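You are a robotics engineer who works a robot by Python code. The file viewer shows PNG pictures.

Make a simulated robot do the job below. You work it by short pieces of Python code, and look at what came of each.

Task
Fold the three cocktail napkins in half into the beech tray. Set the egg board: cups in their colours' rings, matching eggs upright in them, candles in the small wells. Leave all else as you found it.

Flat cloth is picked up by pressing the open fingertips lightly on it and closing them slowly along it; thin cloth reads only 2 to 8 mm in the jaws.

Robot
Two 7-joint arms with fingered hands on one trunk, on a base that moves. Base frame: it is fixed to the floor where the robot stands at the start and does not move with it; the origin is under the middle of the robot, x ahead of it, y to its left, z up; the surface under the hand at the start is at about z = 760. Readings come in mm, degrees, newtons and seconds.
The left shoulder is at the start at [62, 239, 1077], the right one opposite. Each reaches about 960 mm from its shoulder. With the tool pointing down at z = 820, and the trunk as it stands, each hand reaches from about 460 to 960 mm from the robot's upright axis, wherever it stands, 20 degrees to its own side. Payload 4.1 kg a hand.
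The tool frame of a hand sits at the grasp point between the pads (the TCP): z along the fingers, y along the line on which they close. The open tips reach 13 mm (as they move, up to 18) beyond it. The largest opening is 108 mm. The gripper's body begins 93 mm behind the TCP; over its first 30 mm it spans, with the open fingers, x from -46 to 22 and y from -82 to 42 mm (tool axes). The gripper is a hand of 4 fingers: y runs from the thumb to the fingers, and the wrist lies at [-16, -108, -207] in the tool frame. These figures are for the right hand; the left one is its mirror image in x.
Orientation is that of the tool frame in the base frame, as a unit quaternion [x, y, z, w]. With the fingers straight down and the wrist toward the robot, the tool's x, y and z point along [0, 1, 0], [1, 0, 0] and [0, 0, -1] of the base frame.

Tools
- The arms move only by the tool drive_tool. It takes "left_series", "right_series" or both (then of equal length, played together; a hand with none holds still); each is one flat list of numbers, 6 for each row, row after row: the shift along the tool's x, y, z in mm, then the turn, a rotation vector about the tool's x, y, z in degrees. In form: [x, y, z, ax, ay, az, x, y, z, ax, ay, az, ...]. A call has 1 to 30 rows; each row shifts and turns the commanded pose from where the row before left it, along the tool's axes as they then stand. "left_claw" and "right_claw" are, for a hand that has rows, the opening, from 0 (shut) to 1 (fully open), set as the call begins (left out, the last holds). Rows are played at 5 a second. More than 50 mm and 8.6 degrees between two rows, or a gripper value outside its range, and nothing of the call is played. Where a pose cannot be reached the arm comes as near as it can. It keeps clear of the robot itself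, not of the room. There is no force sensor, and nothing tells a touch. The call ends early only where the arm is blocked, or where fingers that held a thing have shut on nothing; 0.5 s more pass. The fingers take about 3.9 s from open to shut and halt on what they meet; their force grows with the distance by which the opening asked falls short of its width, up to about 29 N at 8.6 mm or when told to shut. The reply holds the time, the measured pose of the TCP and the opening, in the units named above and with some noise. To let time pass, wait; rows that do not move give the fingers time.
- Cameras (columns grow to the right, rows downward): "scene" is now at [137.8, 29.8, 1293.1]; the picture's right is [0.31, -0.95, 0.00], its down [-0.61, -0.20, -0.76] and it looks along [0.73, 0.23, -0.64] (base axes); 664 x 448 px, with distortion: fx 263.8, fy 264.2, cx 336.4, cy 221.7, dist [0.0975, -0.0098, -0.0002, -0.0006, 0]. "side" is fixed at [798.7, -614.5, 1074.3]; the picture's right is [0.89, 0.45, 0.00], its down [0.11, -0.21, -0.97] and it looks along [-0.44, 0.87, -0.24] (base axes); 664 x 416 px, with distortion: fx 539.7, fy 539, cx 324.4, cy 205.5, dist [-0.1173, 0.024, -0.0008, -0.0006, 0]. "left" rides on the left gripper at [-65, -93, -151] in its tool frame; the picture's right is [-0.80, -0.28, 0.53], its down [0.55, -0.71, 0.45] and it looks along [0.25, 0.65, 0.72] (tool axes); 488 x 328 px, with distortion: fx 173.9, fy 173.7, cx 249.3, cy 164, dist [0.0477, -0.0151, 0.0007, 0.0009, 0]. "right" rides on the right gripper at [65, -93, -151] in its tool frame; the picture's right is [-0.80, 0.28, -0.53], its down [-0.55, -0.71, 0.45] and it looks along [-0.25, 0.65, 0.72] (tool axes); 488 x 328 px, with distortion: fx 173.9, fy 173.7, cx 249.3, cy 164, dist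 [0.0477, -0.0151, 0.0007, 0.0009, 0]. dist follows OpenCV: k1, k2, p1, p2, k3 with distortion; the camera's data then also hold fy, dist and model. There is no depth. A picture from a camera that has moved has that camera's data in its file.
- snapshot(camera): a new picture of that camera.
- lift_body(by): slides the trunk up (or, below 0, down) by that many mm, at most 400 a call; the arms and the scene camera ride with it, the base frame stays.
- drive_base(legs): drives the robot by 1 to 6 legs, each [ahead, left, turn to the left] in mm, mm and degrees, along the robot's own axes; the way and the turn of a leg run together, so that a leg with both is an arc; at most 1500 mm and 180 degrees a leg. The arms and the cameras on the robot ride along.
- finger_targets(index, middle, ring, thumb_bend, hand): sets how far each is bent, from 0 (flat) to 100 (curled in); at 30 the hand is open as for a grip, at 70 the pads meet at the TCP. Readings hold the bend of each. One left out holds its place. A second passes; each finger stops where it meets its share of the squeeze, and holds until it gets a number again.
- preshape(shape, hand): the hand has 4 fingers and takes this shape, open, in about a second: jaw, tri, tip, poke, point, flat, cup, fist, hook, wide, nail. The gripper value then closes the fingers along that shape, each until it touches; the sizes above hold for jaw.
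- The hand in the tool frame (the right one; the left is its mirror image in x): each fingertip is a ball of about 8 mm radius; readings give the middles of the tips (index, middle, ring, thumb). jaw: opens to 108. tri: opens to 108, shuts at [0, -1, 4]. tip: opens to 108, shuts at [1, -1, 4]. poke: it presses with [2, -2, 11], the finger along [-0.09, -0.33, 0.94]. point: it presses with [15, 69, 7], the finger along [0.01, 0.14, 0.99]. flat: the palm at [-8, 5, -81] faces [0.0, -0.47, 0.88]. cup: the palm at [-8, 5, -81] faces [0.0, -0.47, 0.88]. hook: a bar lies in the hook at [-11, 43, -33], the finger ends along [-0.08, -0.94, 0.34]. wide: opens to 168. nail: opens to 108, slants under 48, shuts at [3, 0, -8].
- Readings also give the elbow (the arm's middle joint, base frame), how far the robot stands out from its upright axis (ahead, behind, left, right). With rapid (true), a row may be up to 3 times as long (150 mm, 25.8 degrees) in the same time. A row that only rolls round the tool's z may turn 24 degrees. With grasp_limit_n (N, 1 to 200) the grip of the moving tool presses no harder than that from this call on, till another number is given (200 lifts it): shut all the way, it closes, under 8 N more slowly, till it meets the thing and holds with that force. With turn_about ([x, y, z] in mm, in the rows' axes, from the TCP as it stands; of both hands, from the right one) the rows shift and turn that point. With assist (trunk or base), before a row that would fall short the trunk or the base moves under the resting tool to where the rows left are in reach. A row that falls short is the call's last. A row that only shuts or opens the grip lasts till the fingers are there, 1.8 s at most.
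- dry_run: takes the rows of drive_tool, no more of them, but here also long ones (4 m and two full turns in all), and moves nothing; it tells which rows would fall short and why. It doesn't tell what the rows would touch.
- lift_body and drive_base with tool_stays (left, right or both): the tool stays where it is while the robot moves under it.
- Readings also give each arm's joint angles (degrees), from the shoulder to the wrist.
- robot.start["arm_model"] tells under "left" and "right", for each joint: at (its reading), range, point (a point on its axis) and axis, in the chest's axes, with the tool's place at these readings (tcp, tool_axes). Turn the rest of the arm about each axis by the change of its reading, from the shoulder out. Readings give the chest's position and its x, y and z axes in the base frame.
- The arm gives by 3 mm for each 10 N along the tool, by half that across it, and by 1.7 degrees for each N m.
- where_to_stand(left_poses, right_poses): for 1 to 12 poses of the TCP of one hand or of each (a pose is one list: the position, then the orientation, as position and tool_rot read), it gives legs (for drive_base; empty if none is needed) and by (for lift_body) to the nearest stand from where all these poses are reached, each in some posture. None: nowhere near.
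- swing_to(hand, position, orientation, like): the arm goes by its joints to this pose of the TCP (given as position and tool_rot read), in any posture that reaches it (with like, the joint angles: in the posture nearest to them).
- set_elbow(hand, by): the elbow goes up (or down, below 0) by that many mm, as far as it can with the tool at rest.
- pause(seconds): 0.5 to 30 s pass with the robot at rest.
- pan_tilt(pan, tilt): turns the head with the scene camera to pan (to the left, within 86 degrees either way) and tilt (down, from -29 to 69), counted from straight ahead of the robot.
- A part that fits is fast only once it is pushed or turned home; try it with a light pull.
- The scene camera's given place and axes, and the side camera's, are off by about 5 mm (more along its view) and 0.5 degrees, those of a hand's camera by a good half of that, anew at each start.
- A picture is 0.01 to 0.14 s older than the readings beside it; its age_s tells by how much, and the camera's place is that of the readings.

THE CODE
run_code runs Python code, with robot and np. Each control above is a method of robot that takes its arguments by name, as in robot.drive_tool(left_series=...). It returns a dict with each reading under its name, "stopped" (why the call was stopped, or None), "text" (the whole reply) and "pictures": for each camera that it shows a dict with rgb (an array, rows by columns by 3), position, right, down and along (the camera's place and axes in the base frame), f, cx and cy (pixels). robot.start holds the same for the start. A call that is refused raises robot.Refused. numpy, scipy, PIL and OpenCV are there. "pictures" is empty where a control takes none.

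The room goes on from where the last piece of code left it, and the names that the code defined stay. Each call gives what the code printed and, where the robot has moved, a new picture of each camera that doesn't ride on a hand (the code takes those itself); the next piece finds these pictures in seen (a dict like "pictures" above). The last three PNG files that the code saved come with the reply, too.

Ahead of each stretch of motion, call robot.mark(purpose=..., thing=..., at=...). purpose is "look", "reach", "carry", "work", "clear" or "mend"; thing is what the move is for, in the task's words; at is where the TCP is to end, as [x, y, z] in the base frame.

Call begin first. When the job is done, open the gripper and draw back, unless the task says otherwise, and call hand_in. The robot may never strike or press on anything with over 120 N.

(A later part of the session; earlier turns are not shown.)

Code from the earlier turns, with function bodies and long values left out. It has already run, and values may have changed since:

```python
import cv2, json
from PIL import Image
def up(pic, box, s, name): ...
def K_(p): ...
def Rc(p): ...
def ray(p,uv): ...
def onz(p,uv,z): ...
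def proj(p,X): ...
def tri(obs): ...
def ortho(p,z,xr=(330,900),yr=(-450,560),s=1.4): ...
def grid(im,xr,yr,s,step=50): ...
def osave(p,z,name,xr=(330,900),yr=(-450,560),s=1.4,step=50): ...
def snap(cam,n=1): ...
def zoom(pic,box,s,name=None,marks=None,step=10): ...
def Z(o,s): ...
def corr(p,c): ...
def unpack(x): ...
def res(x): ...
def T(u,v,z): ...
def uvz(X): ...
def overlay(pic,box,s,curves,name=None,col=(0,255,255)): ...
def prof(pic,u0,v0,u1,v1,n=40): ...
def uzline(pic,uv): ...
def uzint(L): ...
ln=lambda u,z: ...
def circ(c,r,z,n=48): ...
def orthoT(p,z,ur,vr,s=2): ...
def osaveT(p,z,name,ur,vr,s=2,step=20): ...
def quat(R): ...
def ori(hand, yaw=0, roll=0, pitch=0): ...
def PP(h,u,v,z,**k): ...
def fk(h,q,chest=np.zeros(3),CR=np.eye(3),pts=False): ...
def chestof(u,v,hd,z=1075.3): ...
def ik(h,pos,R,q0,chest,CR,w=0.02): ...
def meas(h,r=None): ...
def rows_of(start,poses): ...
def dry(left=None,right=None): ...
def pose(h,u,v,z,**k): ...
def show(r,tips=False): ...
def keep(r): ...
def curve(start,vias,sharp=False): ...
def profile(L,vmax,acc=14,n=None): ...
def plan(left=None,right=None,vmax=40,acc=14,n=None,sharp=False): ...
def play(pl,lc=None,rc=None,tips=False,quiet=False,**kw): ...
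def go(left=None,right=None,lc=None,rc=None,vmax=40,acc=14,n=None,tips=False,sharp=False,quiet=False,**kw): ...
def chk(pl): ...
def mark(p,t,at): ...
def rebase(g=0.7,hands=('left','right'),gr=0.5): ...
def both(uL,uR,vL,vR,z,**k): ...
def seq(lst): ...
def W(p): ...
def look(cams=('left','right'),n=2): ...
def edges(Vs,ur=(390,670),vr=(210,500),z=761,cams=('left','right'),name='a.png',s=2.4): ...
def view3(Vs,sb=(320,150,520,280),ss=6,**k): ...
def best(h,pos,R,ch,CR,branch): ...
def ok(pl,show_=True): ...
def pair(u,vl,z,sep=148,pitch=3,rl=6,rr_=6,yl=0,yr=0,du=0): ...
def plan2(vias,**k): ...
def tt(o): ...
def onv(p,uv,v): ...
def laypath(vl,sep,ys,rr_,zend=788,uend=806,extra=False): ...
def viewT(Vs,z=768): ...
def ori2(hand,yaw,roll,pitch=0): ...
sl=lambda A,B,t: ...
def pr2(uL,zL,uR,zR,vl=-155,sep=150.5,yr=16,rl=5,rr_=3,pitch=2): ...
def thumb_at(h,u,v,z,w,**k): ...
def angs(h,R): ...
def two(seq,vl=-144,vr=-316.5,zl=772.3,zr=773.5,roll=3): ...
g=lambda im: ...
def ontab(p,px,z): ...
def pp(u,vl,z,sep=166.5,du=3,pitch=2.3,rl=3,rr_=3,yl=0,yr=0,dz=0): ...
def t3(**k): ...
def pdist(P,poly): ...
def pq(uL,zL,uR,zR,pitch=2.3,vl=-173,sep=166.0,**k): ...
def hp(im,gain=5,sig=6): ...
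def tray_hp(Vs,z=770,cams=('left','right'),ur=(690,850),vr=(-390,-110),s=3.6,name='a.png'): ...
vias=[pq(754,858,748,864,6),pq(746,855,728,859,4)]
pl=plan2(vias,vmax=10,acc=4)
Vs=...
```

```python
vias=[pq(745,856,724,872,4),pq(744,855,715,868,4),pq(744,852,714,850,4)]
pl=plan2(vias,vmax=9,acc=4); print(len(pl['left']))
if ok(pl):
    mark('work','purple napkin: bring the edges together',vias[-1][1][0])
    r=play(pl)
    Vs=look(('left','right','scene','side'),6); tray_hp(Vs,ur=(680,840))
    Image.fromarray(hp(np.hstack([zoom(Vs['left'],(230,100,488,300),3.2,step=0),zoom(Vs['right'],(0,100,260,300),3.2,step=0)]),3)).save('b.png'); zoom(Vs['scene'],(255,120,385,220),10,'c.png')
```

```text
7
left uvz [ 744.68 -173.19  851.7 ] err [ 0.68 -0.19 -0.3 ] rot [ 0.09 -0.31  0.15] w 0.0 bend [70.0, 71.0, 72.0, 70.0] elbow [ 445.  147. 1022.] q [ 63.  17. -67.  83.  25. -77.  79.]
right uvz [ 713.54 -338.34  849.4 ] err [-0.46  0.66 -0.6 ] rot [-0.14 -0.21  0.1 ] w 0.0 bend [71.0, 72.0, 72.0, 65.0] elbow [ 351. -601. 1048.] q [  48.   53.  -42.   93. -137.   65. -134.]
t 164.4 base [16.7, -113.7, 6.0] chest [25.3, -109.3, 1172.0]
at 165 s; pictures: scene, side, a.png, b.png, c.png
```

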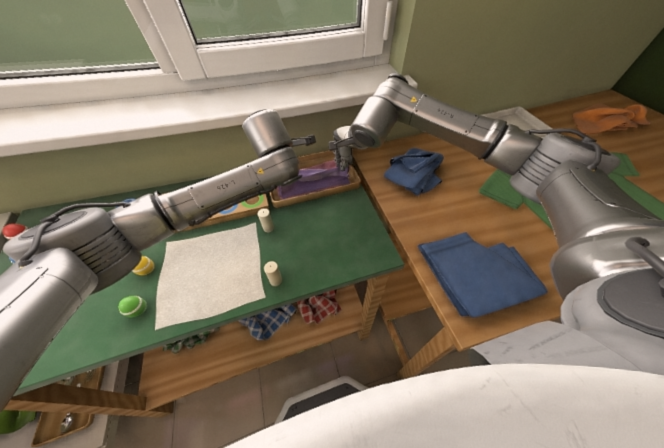

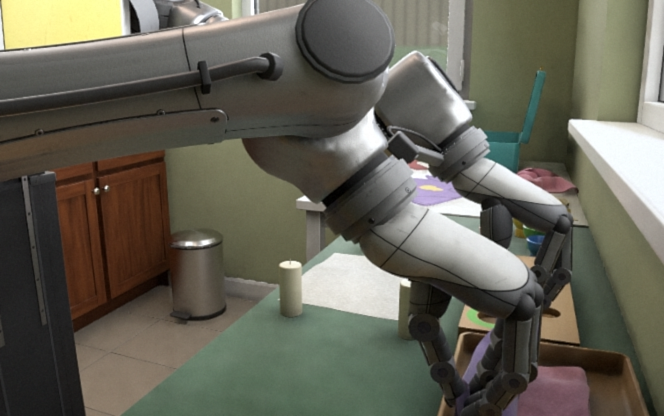

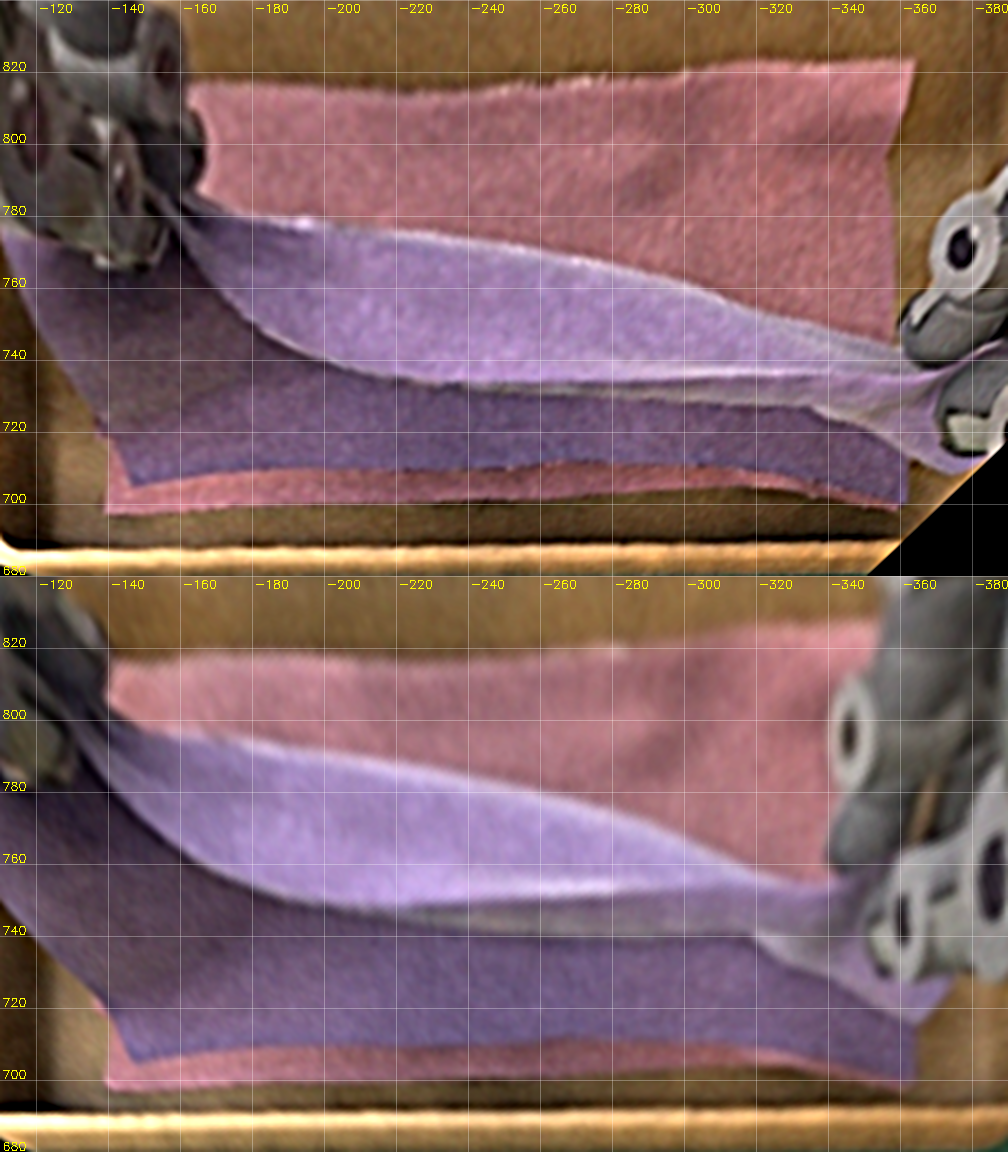

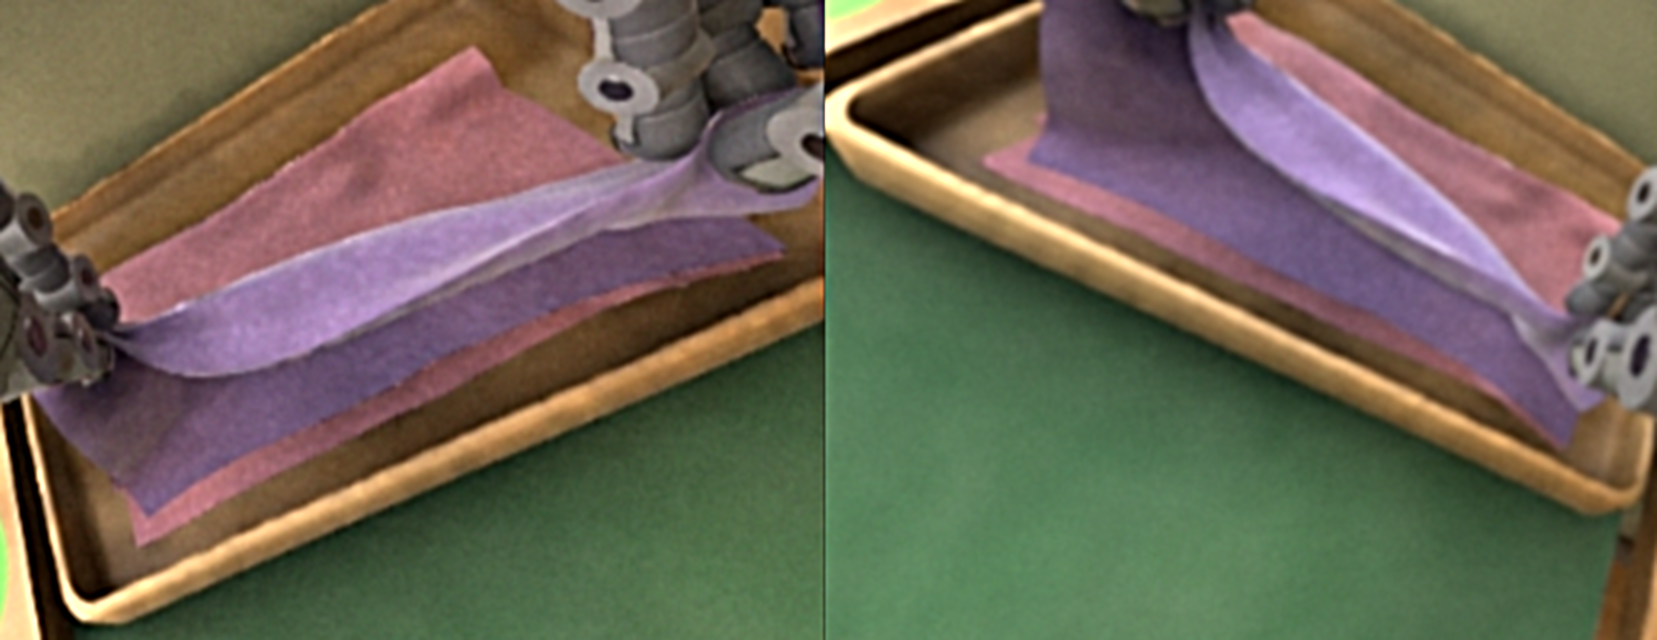

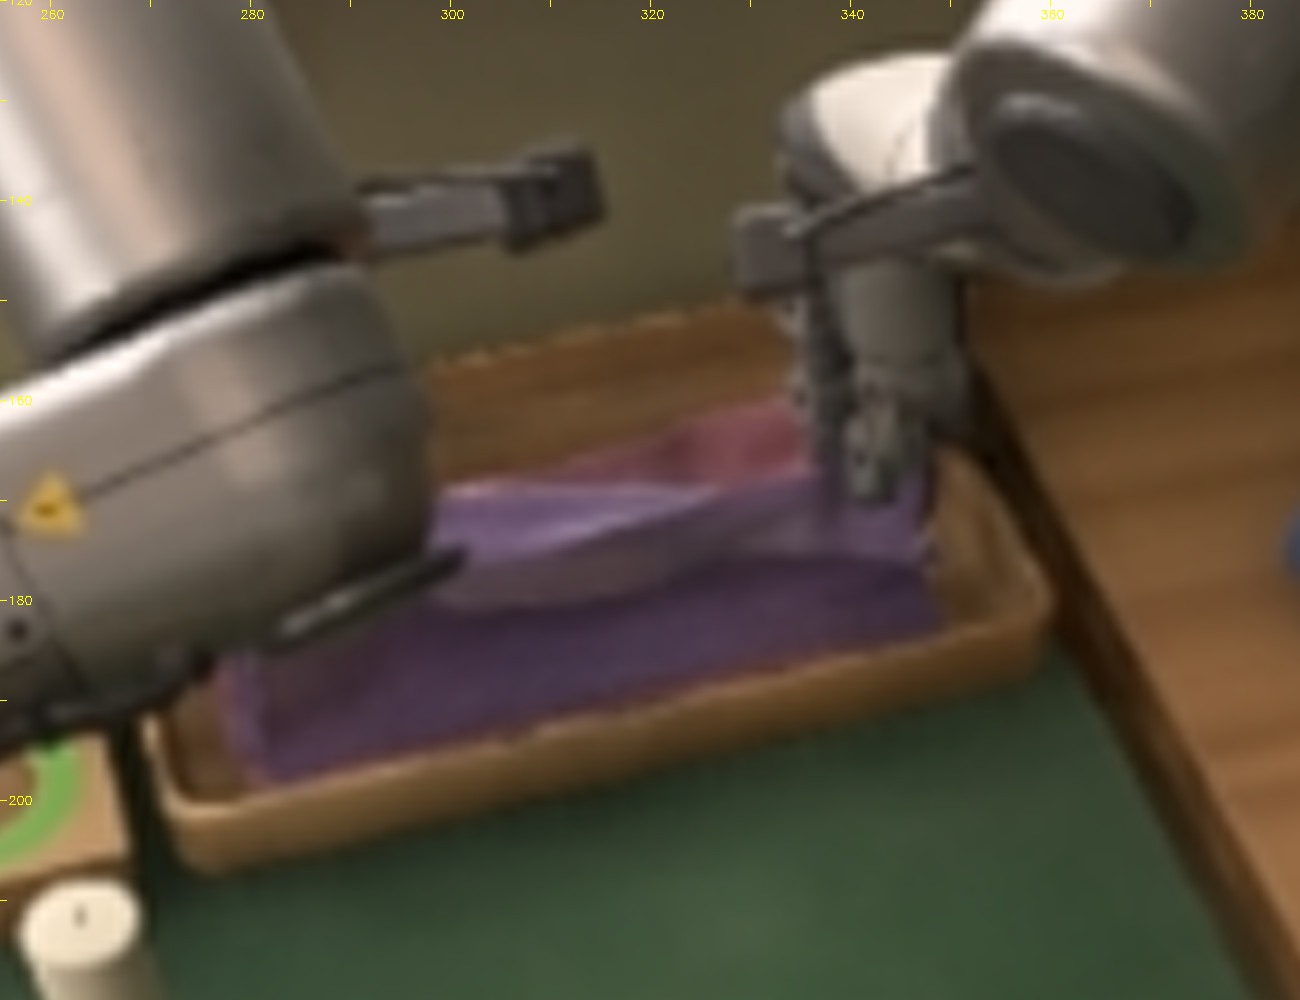

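```python
vias=[pq(754,846,738,848,4),pq(768,826,764,828,4)]
pl=plan2(vias,vmax=12,acc=4); print(len(pl['left']))
if ok(pl):
    mark('carry','purple napkin',vias[-1][1][0])
    r=play(pl)
    Vs=look(('left','right','scene','side'),6); tray_hp(Vs,ur=(680,840))
    Image.fromarray(hp(np.hstack([zoom(Vs['left'],(230,100,488,300),3.2,step=0),zoom(Vs['right'],(0,100,260,300),3.2,step=0)]),3)).save('b.png'); zoom(Vs['scene'],(255,120,385,220),10,'c.png')
```

```text
8
left uvz [ 768.5  -173.28  825.1 ] err [ 0.5  -0.28 -0.9 ] rot [ 0.09 -0.31  0.15] w 0.0 bend [70.0, 71.0, 72.0, 70.0] elbow [ 443.  132. 1017.] q [ 63.  15. -68.  74.  24. -71.  77.]
right uvz [ 764.24 -338.14  827.8 ] err [ 0.24  0.86 -0.2 ] rot [-0.14 -0.21  0.1 ] w 0.0 bend [71.0, 72.0, 72.0, 65.0] elbow [ 375. -569. 1038.] q [  50.   47.  -43.   80. -136.   59. -141.]
t 166.6 base [16.7, -113.7, 6.0] chest [25.6, -109.2, 1171.6]
at 167 s; pictures: scene, side, a.png, b.png, c.png
```

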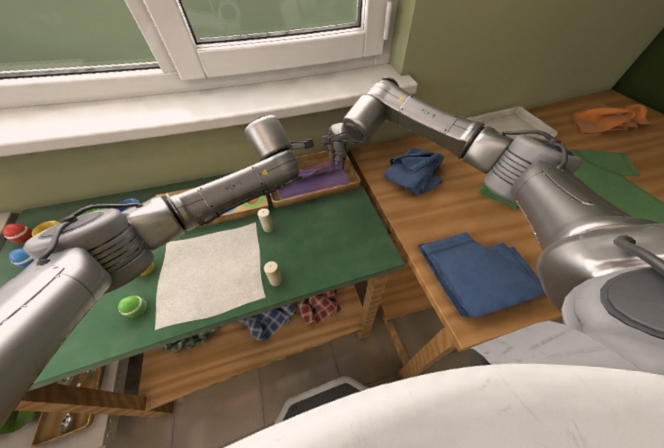

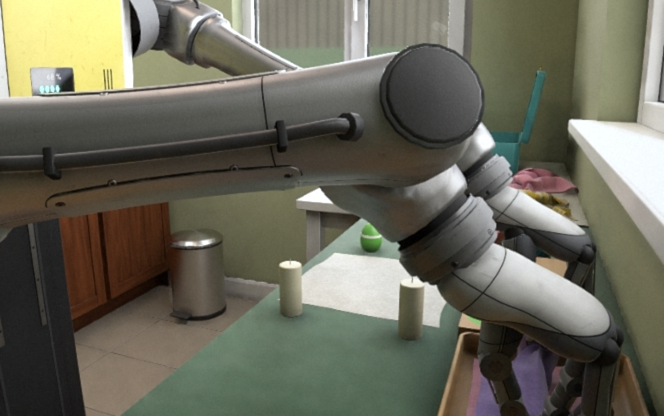

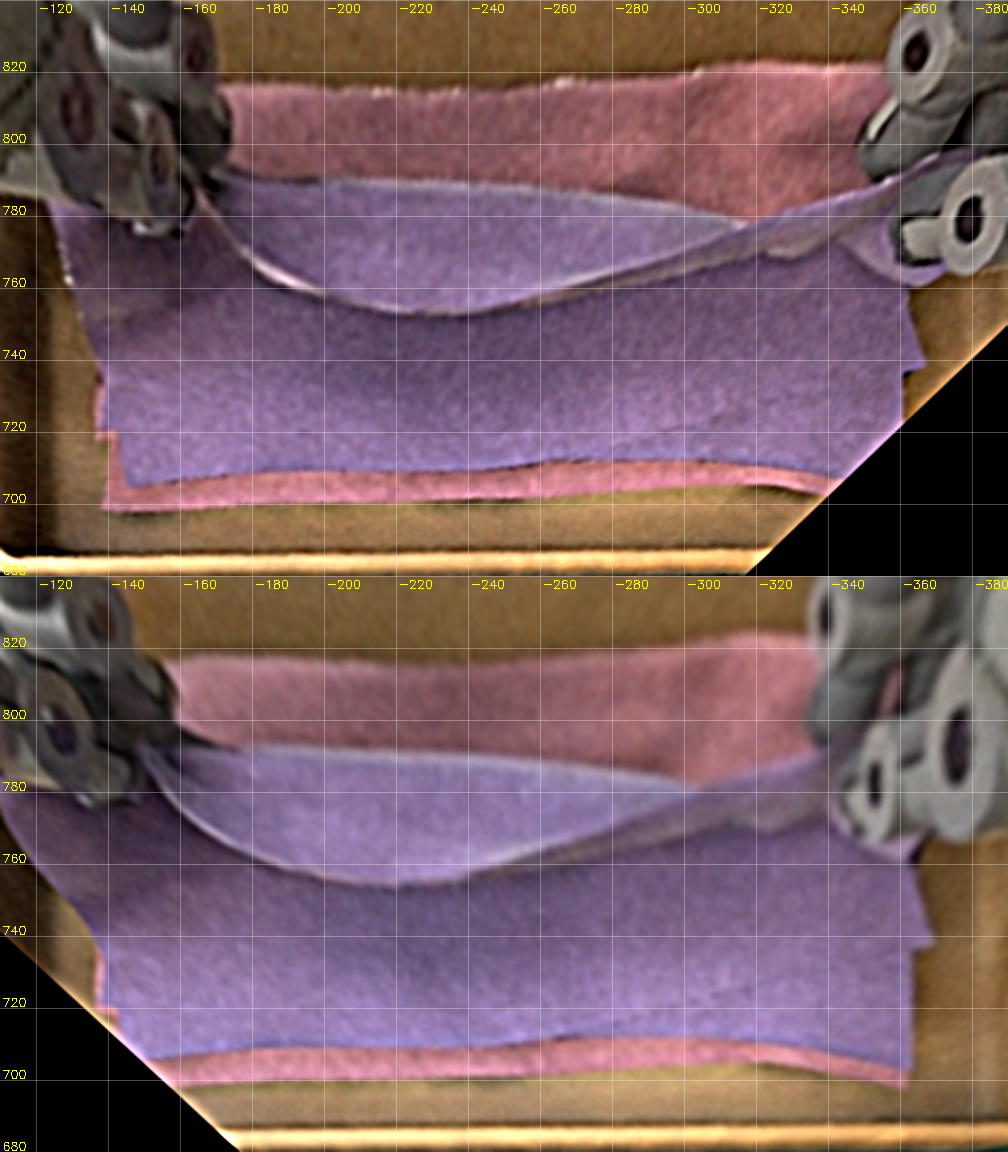

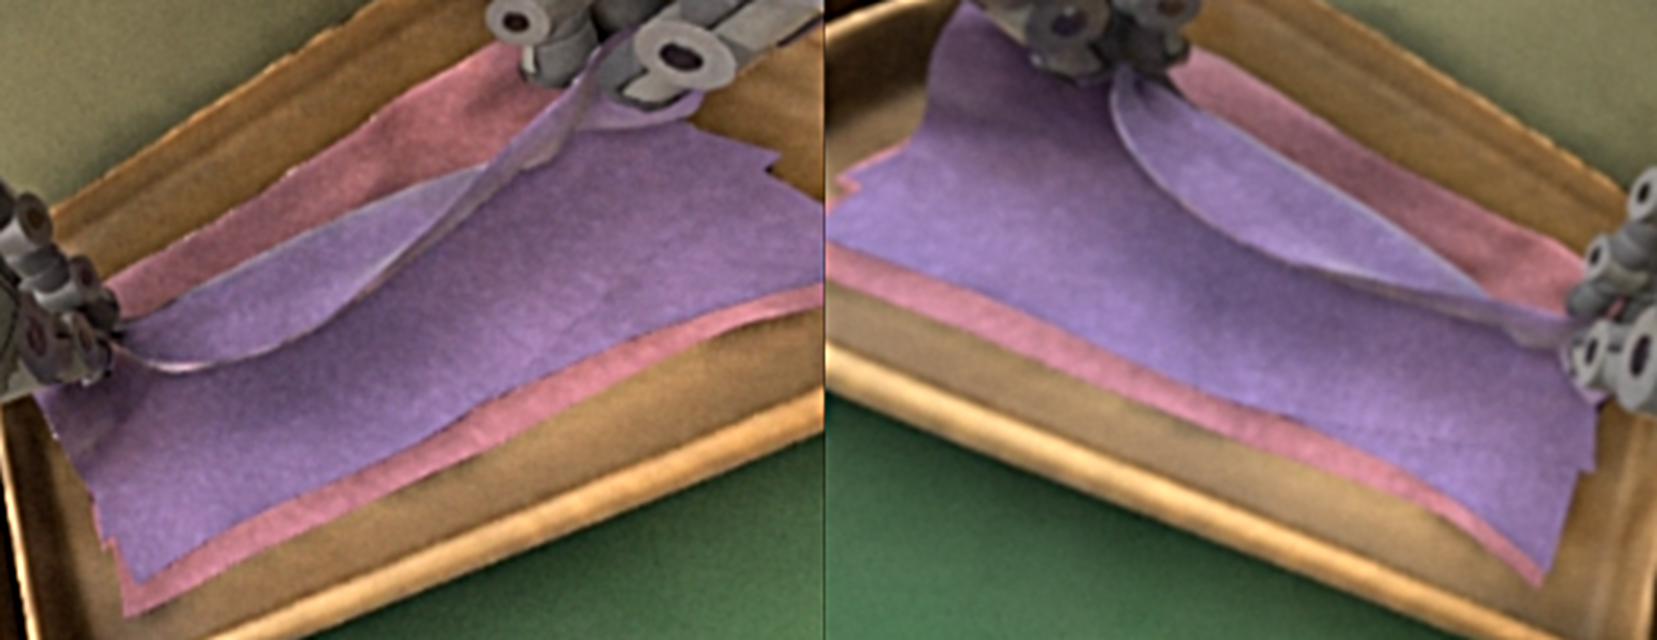

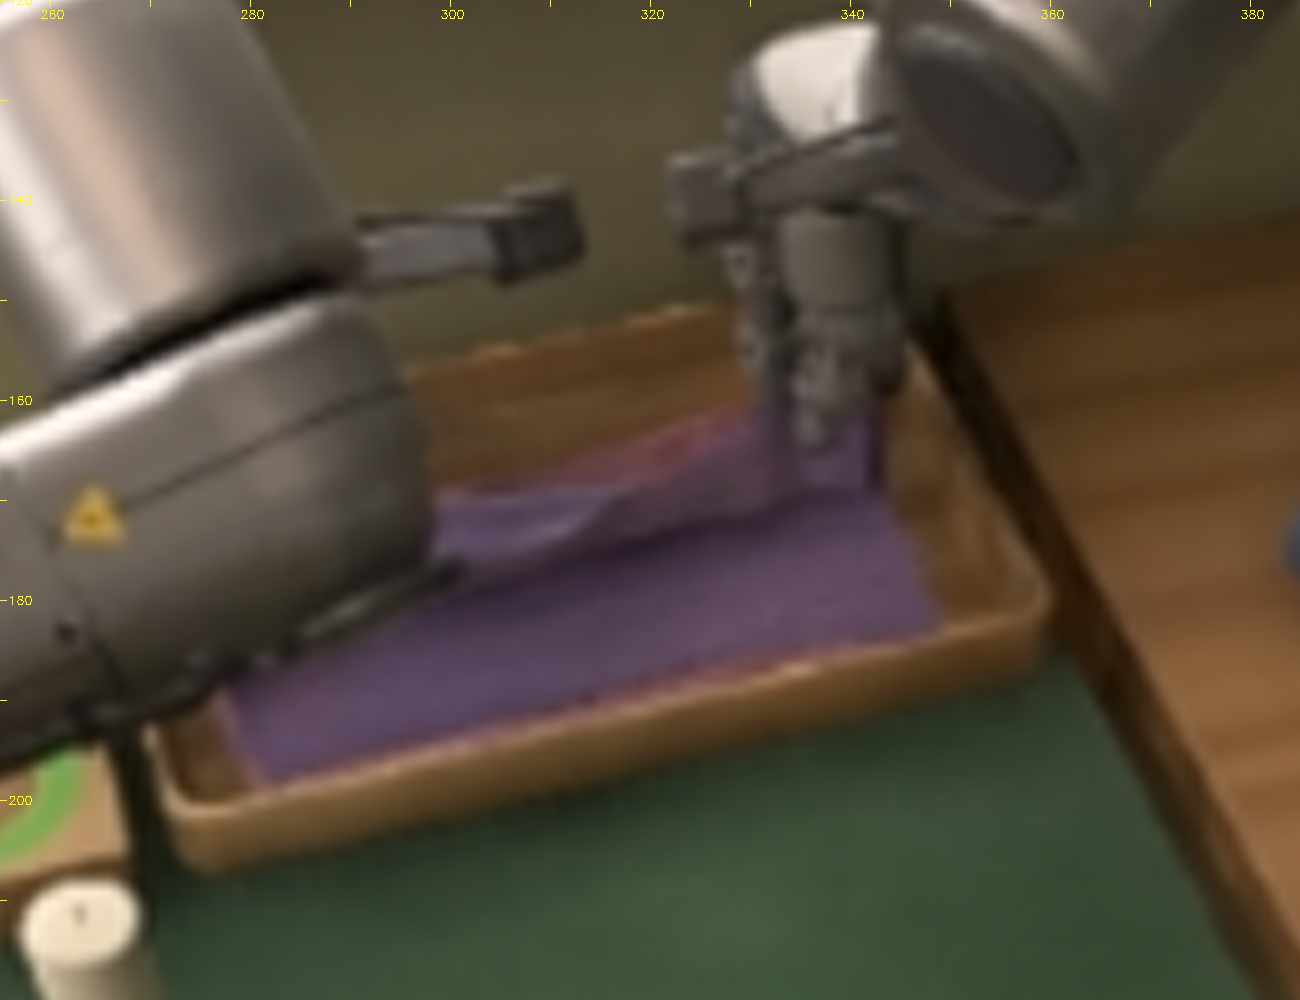

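```python
vias=[pq(804,810,768,826,4,vl=-176,sep=162.5)]
pl=plan2(vias,vmax=8,acc=4); print(len(pl['left']))
if ok(pl):
    mark('work','purple napkin: bring the edges together',vias[-1][0][0])
    r=play(pl)
    Vs=look(('left','right','scene','side'),6); tray_hp(Vs,ur=(680,840))
    Image.fromarray(hp(np.hstack([zoom(Vs['left'],(230,100,488,300),3.2,step=0),zoom(Vs['right'],(0,100,260,300),3.2,step=0)]),3)).save('b.png'); zoom(Vs['scene'],(255,120,385,220),10,'c.png')
```

```text
7
left uvz [ 804.38 -176.25  809.7 ] err [ 0.38 -0.25 -0.3 ] rot [-0.22  0.03  0.13] w 0.0 bend [70.0, 71.0, 72.0, 70.0] elbow [ 446.  102. 1023.] q [ 65.  11. -68.  62.  27. -64.  74.]
right uvz [ 767.8  -337.81  825.8 ] err [-0.2   0.69 -0.2 ] rot [-0.14 -0.21  0.1 ] w 0.0 bend [71.0, 72.0, 72.0, 65.0] elbow [ 376. -567. 1038.] q [  50.   47.  -43.   78. -136.   59. -141.]
t 168.5 base [16.7, -113.7, 6.0] chest [25.7, -109.3, 1171.6]
at 169 s; pictures: scene, side, a.png, b.png, c.png
```

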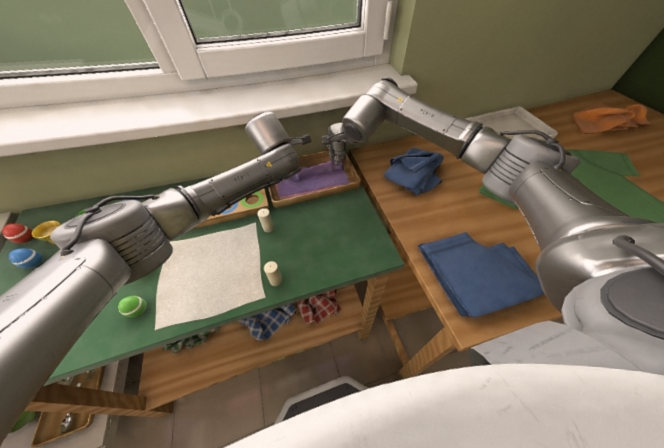

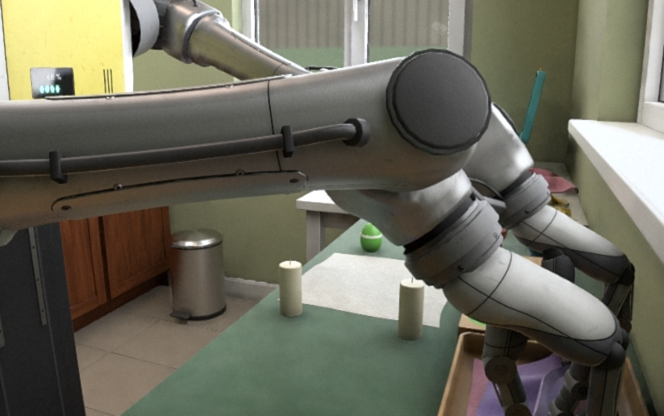

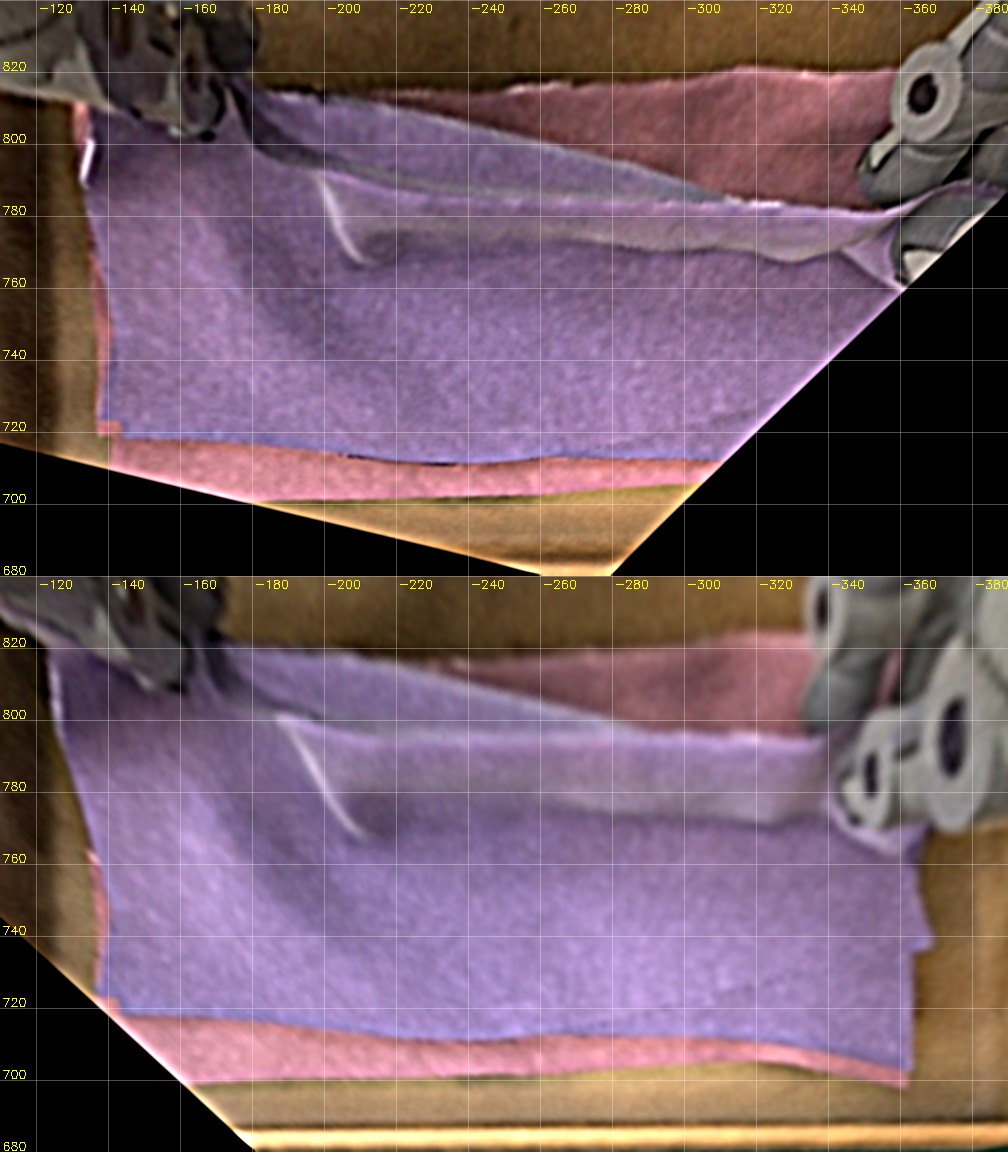

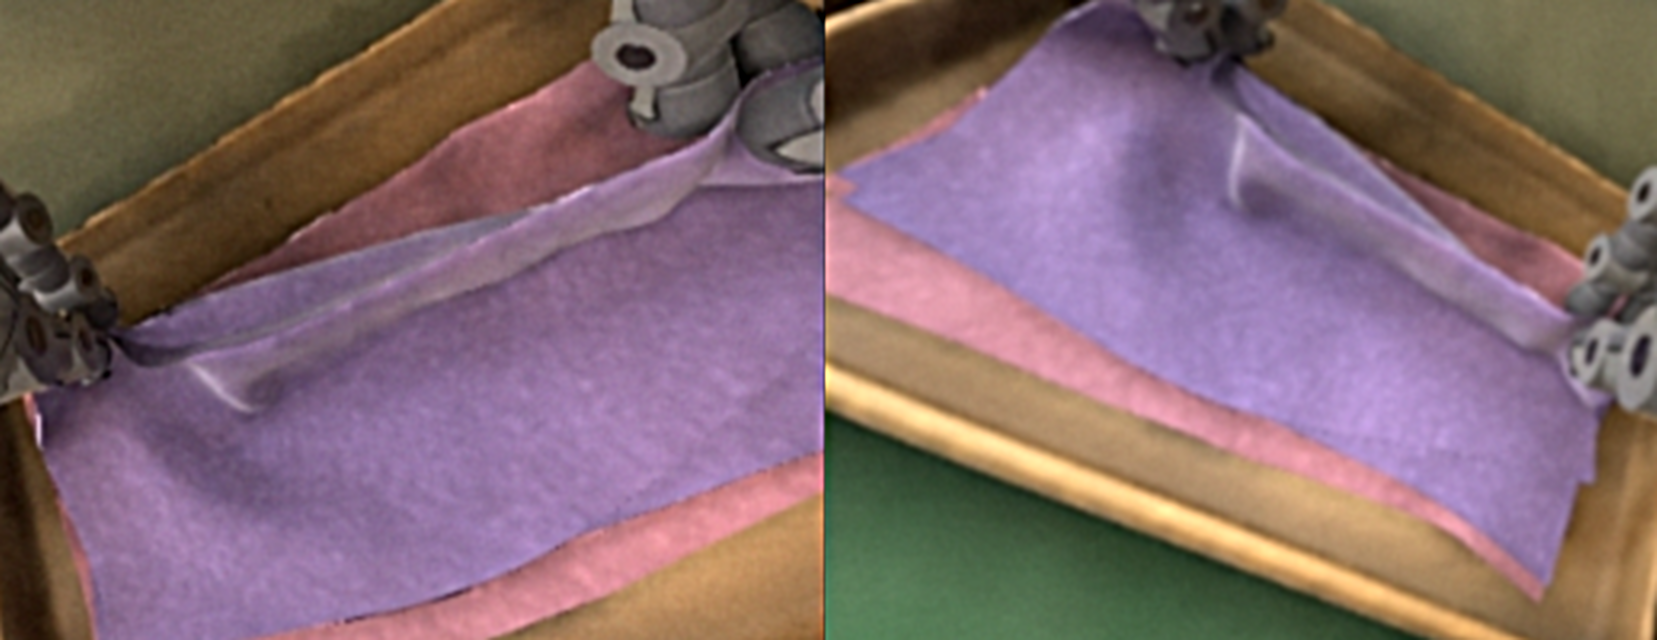

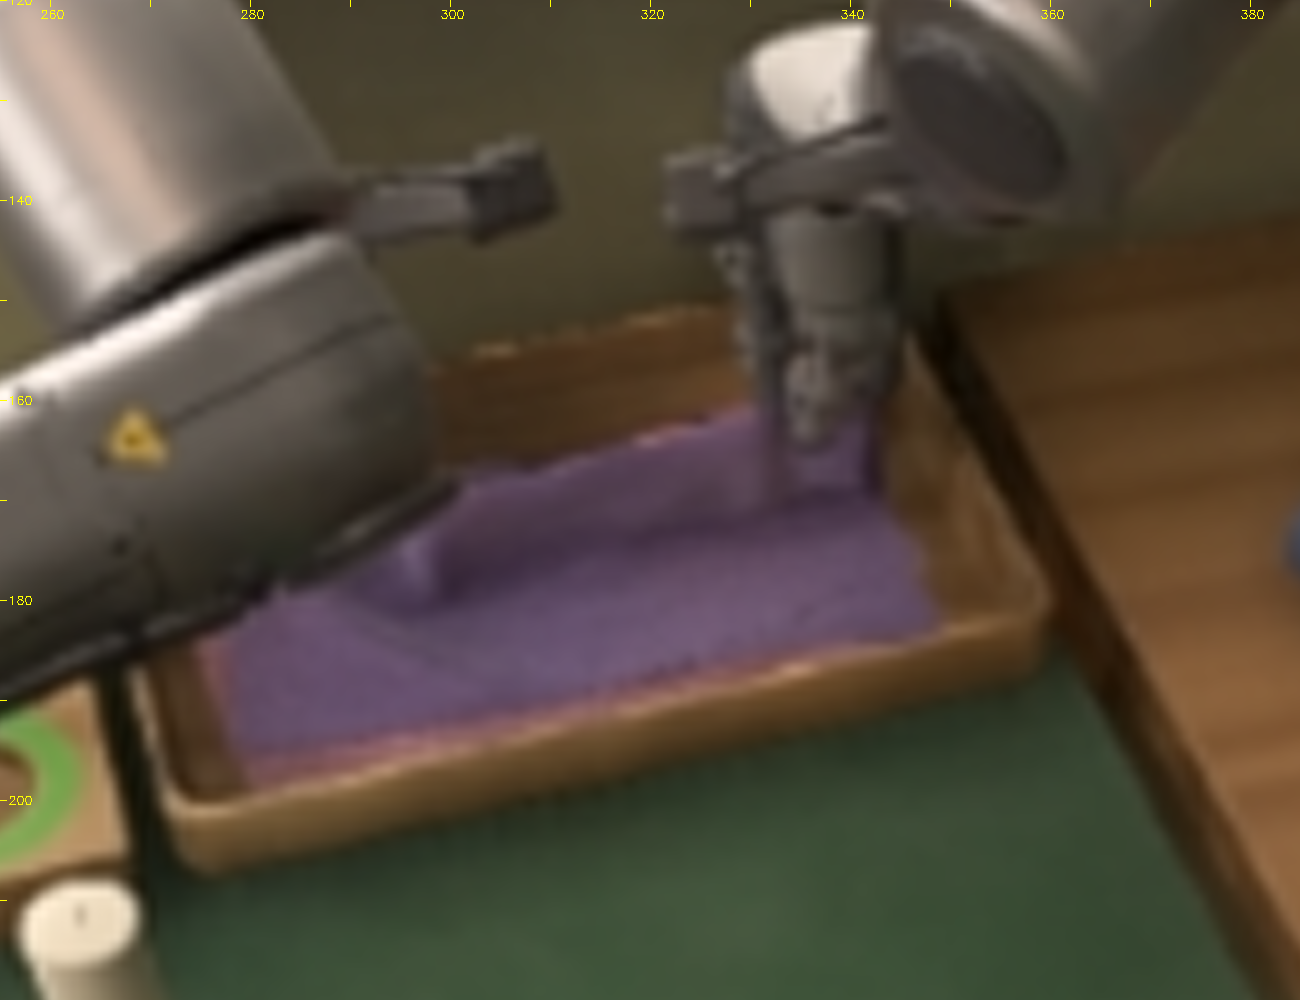

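```python
vias=[pq(778,830,742,848,4,vl=-176,sep=162),pq(748,846,706,865,3,vl=-177,sep=161),pq(742,846,697,860,3,vl=-177,sep=161),pq(746,843,706,852,3,vl=-177,sep=162),pq(758,836,732,843,3,vl=-176,sep=163)]
pl=plan2(vias,vmax=12,acc=4); print(len(pl['left']))
if ok(pl):
    mark('work','purple napkin: bring the edges together',vias[-1][1][0])
    r=play(pl)
    Vs=look(('left','right','scene','side'),6); tray_hp(Vs,ur=(680,840))
    Image.fromarray(hp(np.hstack([zoom(Vs['left'],(230,100,488,300),3.2,step=0),zoom(Vs['right'],(0,100,260,300),3.2,step=0)]),3)).save('b.png'); zoom(Vs['scene'],(255,120,385,220),10,'c.png')
```

```text
14
left uvz [ 758.1 -175.6  835. ] err [ 0.1  0.4 -1. ] rot [ 0.17  0.14 -0.08] w 0.0 bend [70.0, 71.0, 72.0, 70.0] elbow [ 444.  134. 1021.] q [ 64.  15. -67.  77.  26. -74.  77.]
right uvz [ 731.9  -337.76  842.4 ] err [-0.1   1.24 -0.6 ] rot [ 0.01 -0.16 -0.16] w 0.0 bend [71.0, 72.0, 72.0, 65.0] elbow [ 362. -588. 1045.] q [  49.   50.  -42.   87. -136.   64. -137.]
t 171.8 base [16.7, -113.7, 6.0] chest [25.5, -109.3, 1172.4]
at 172 s; pictures: scene, side, a.png, b.png, c.png
```

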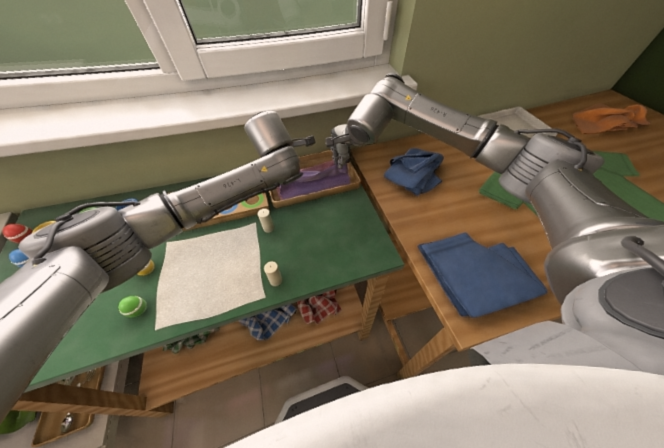

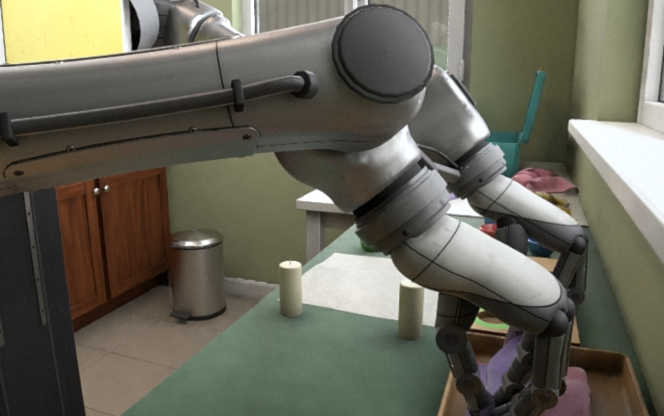

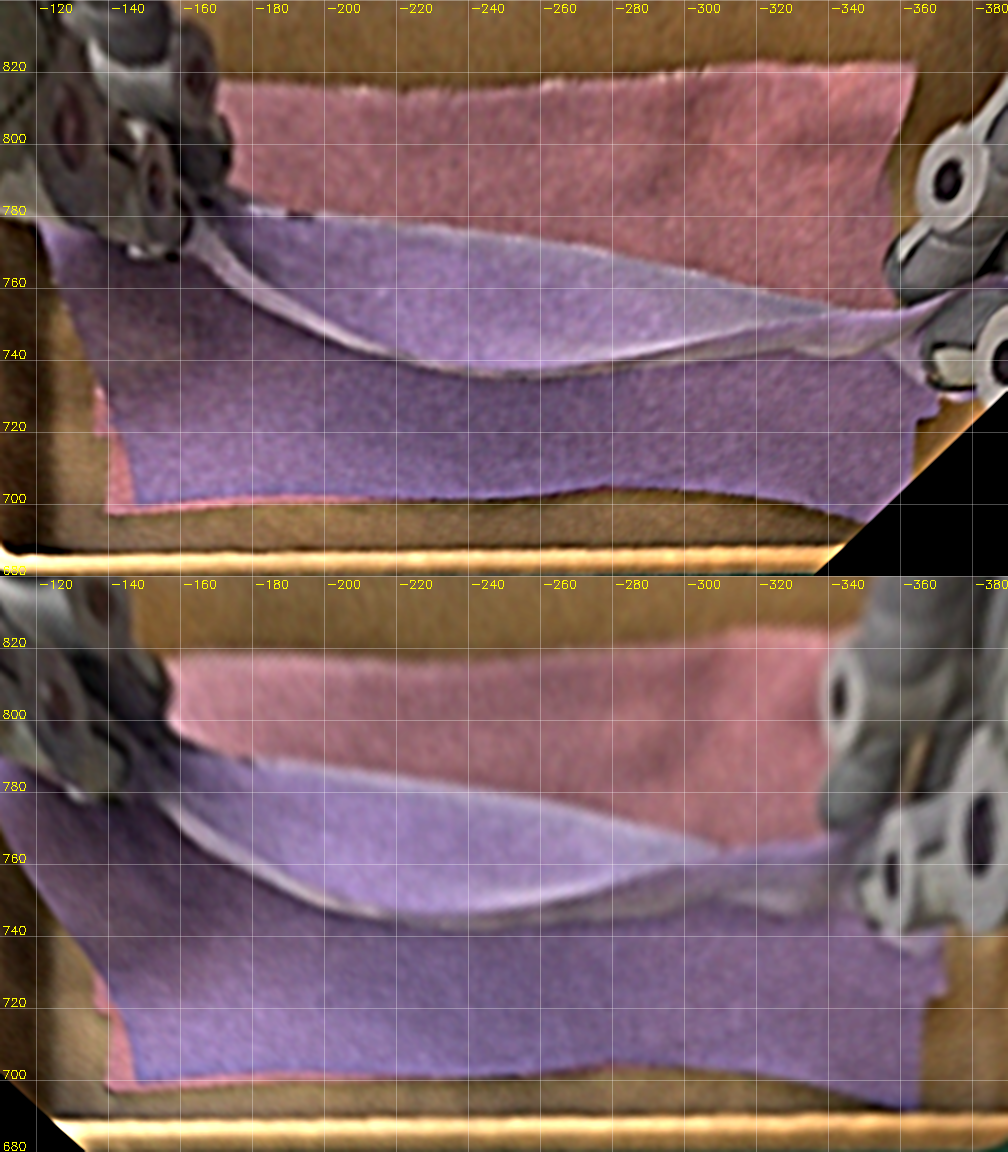

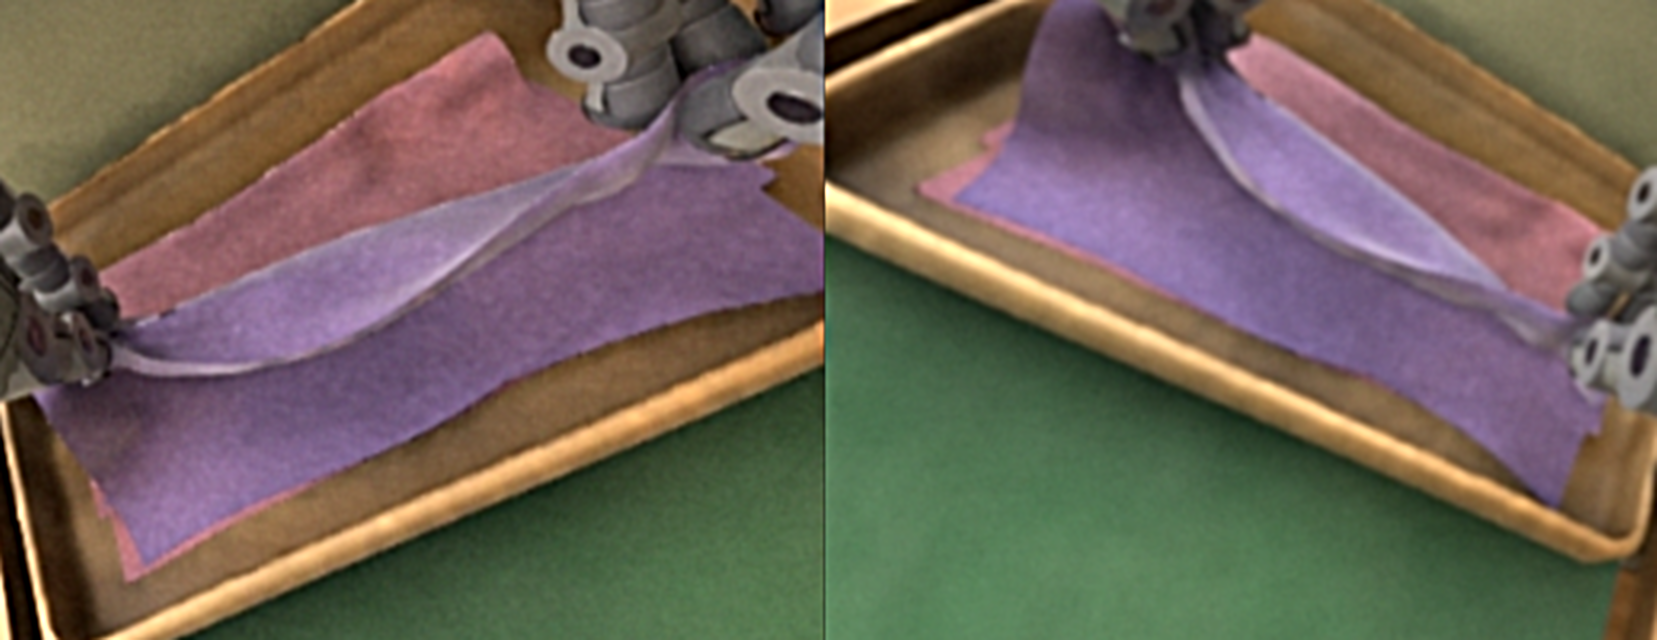

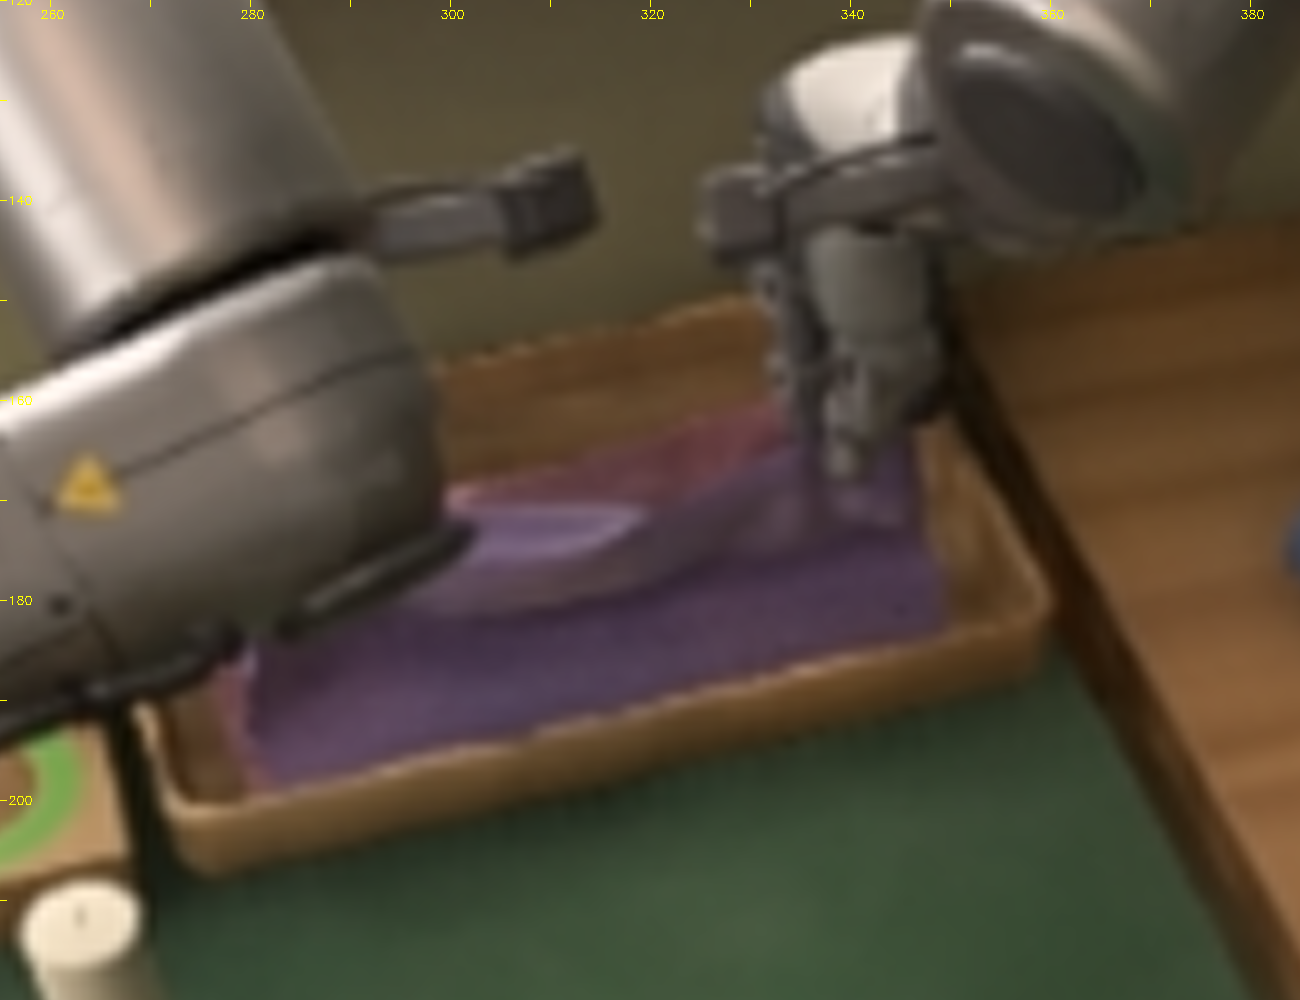

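```python
vias=[pq(780,824,778,828,4,vl=-174,sep=165),pq(801,803,821,801,4,vl=-172,sep=166)]
pl=plan2(vias,vmax=13,acc=4); print(len(pl['left']))
if ok(pl):
    mark('carry','purple napkin',vias[-1][1][0])
    r=play(pl,tips=True)
    Vs=look(('left','right','scene','side'),6); tray_hp(Vs,ur=(690,860))
    Image.fromarray(hp(np.hstack([zoom(Vs['left'],(230,100,488,328),3.2,step=0),zoom(Vs['right'],(0,100,260,328),3.2,step=0)]),3)).save('b.png'); zoom(Vs['scene'],(255,120,385,220),10,'c.png')
```

```text
11
left uvz [ 801.68 -172.34  802.8 ] err [ 0.68 -0.34 -0.2 ] rot [ 0.03 -0.07 -0.02] w 0.0 bend [70.0, 71.0, 72.0, 70.0] elbow [ 445.  108. 1021.] q [ 65.  12. -69.  63.  26. -63.  74.]
   tips [[-9.7, 1.0, 3.4], [8.6, 2.3, 5.3], [28.4, 0.4, 1.1], [-0.4, -8.8, 5.0]] 
   -> [[802.9, -182.2, 800.0], [804.3, -164.0, 797.2], [802.2, -144.0, 800.3], [793.3, -173.0, 797.2]]
right uvz [ 821.02 -336.56  800.4 ] err [ 0.02  1.44 -0.6 ] rot [-0.2   0.04  0.02] w 0.0 bend [71.0, 72.0, 72.0, 65.0] elbow [ 404. -524. 1037.] q [  55.   40.  -45.   61. -134.   52. -149.]
   tips [[8.5, -0.1, 3.2], [-9.6, -0.4, 4.8], [-27.4, 0.0, 0.3], [0.2, -14.7, 3.5]] 
   -> [[821.1, -327.9, 797.6], [821.0, -345.9, 795.1], [821.0, -363.9, 798.8], [806.6, -336.1, 795.9]]
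t 174.6 base [16.7, -113.7, 6.0] chest [25.9, -109.1, 1171.8]
at 175 s; pictures: scene, side, a.png, b.png, c.png
```

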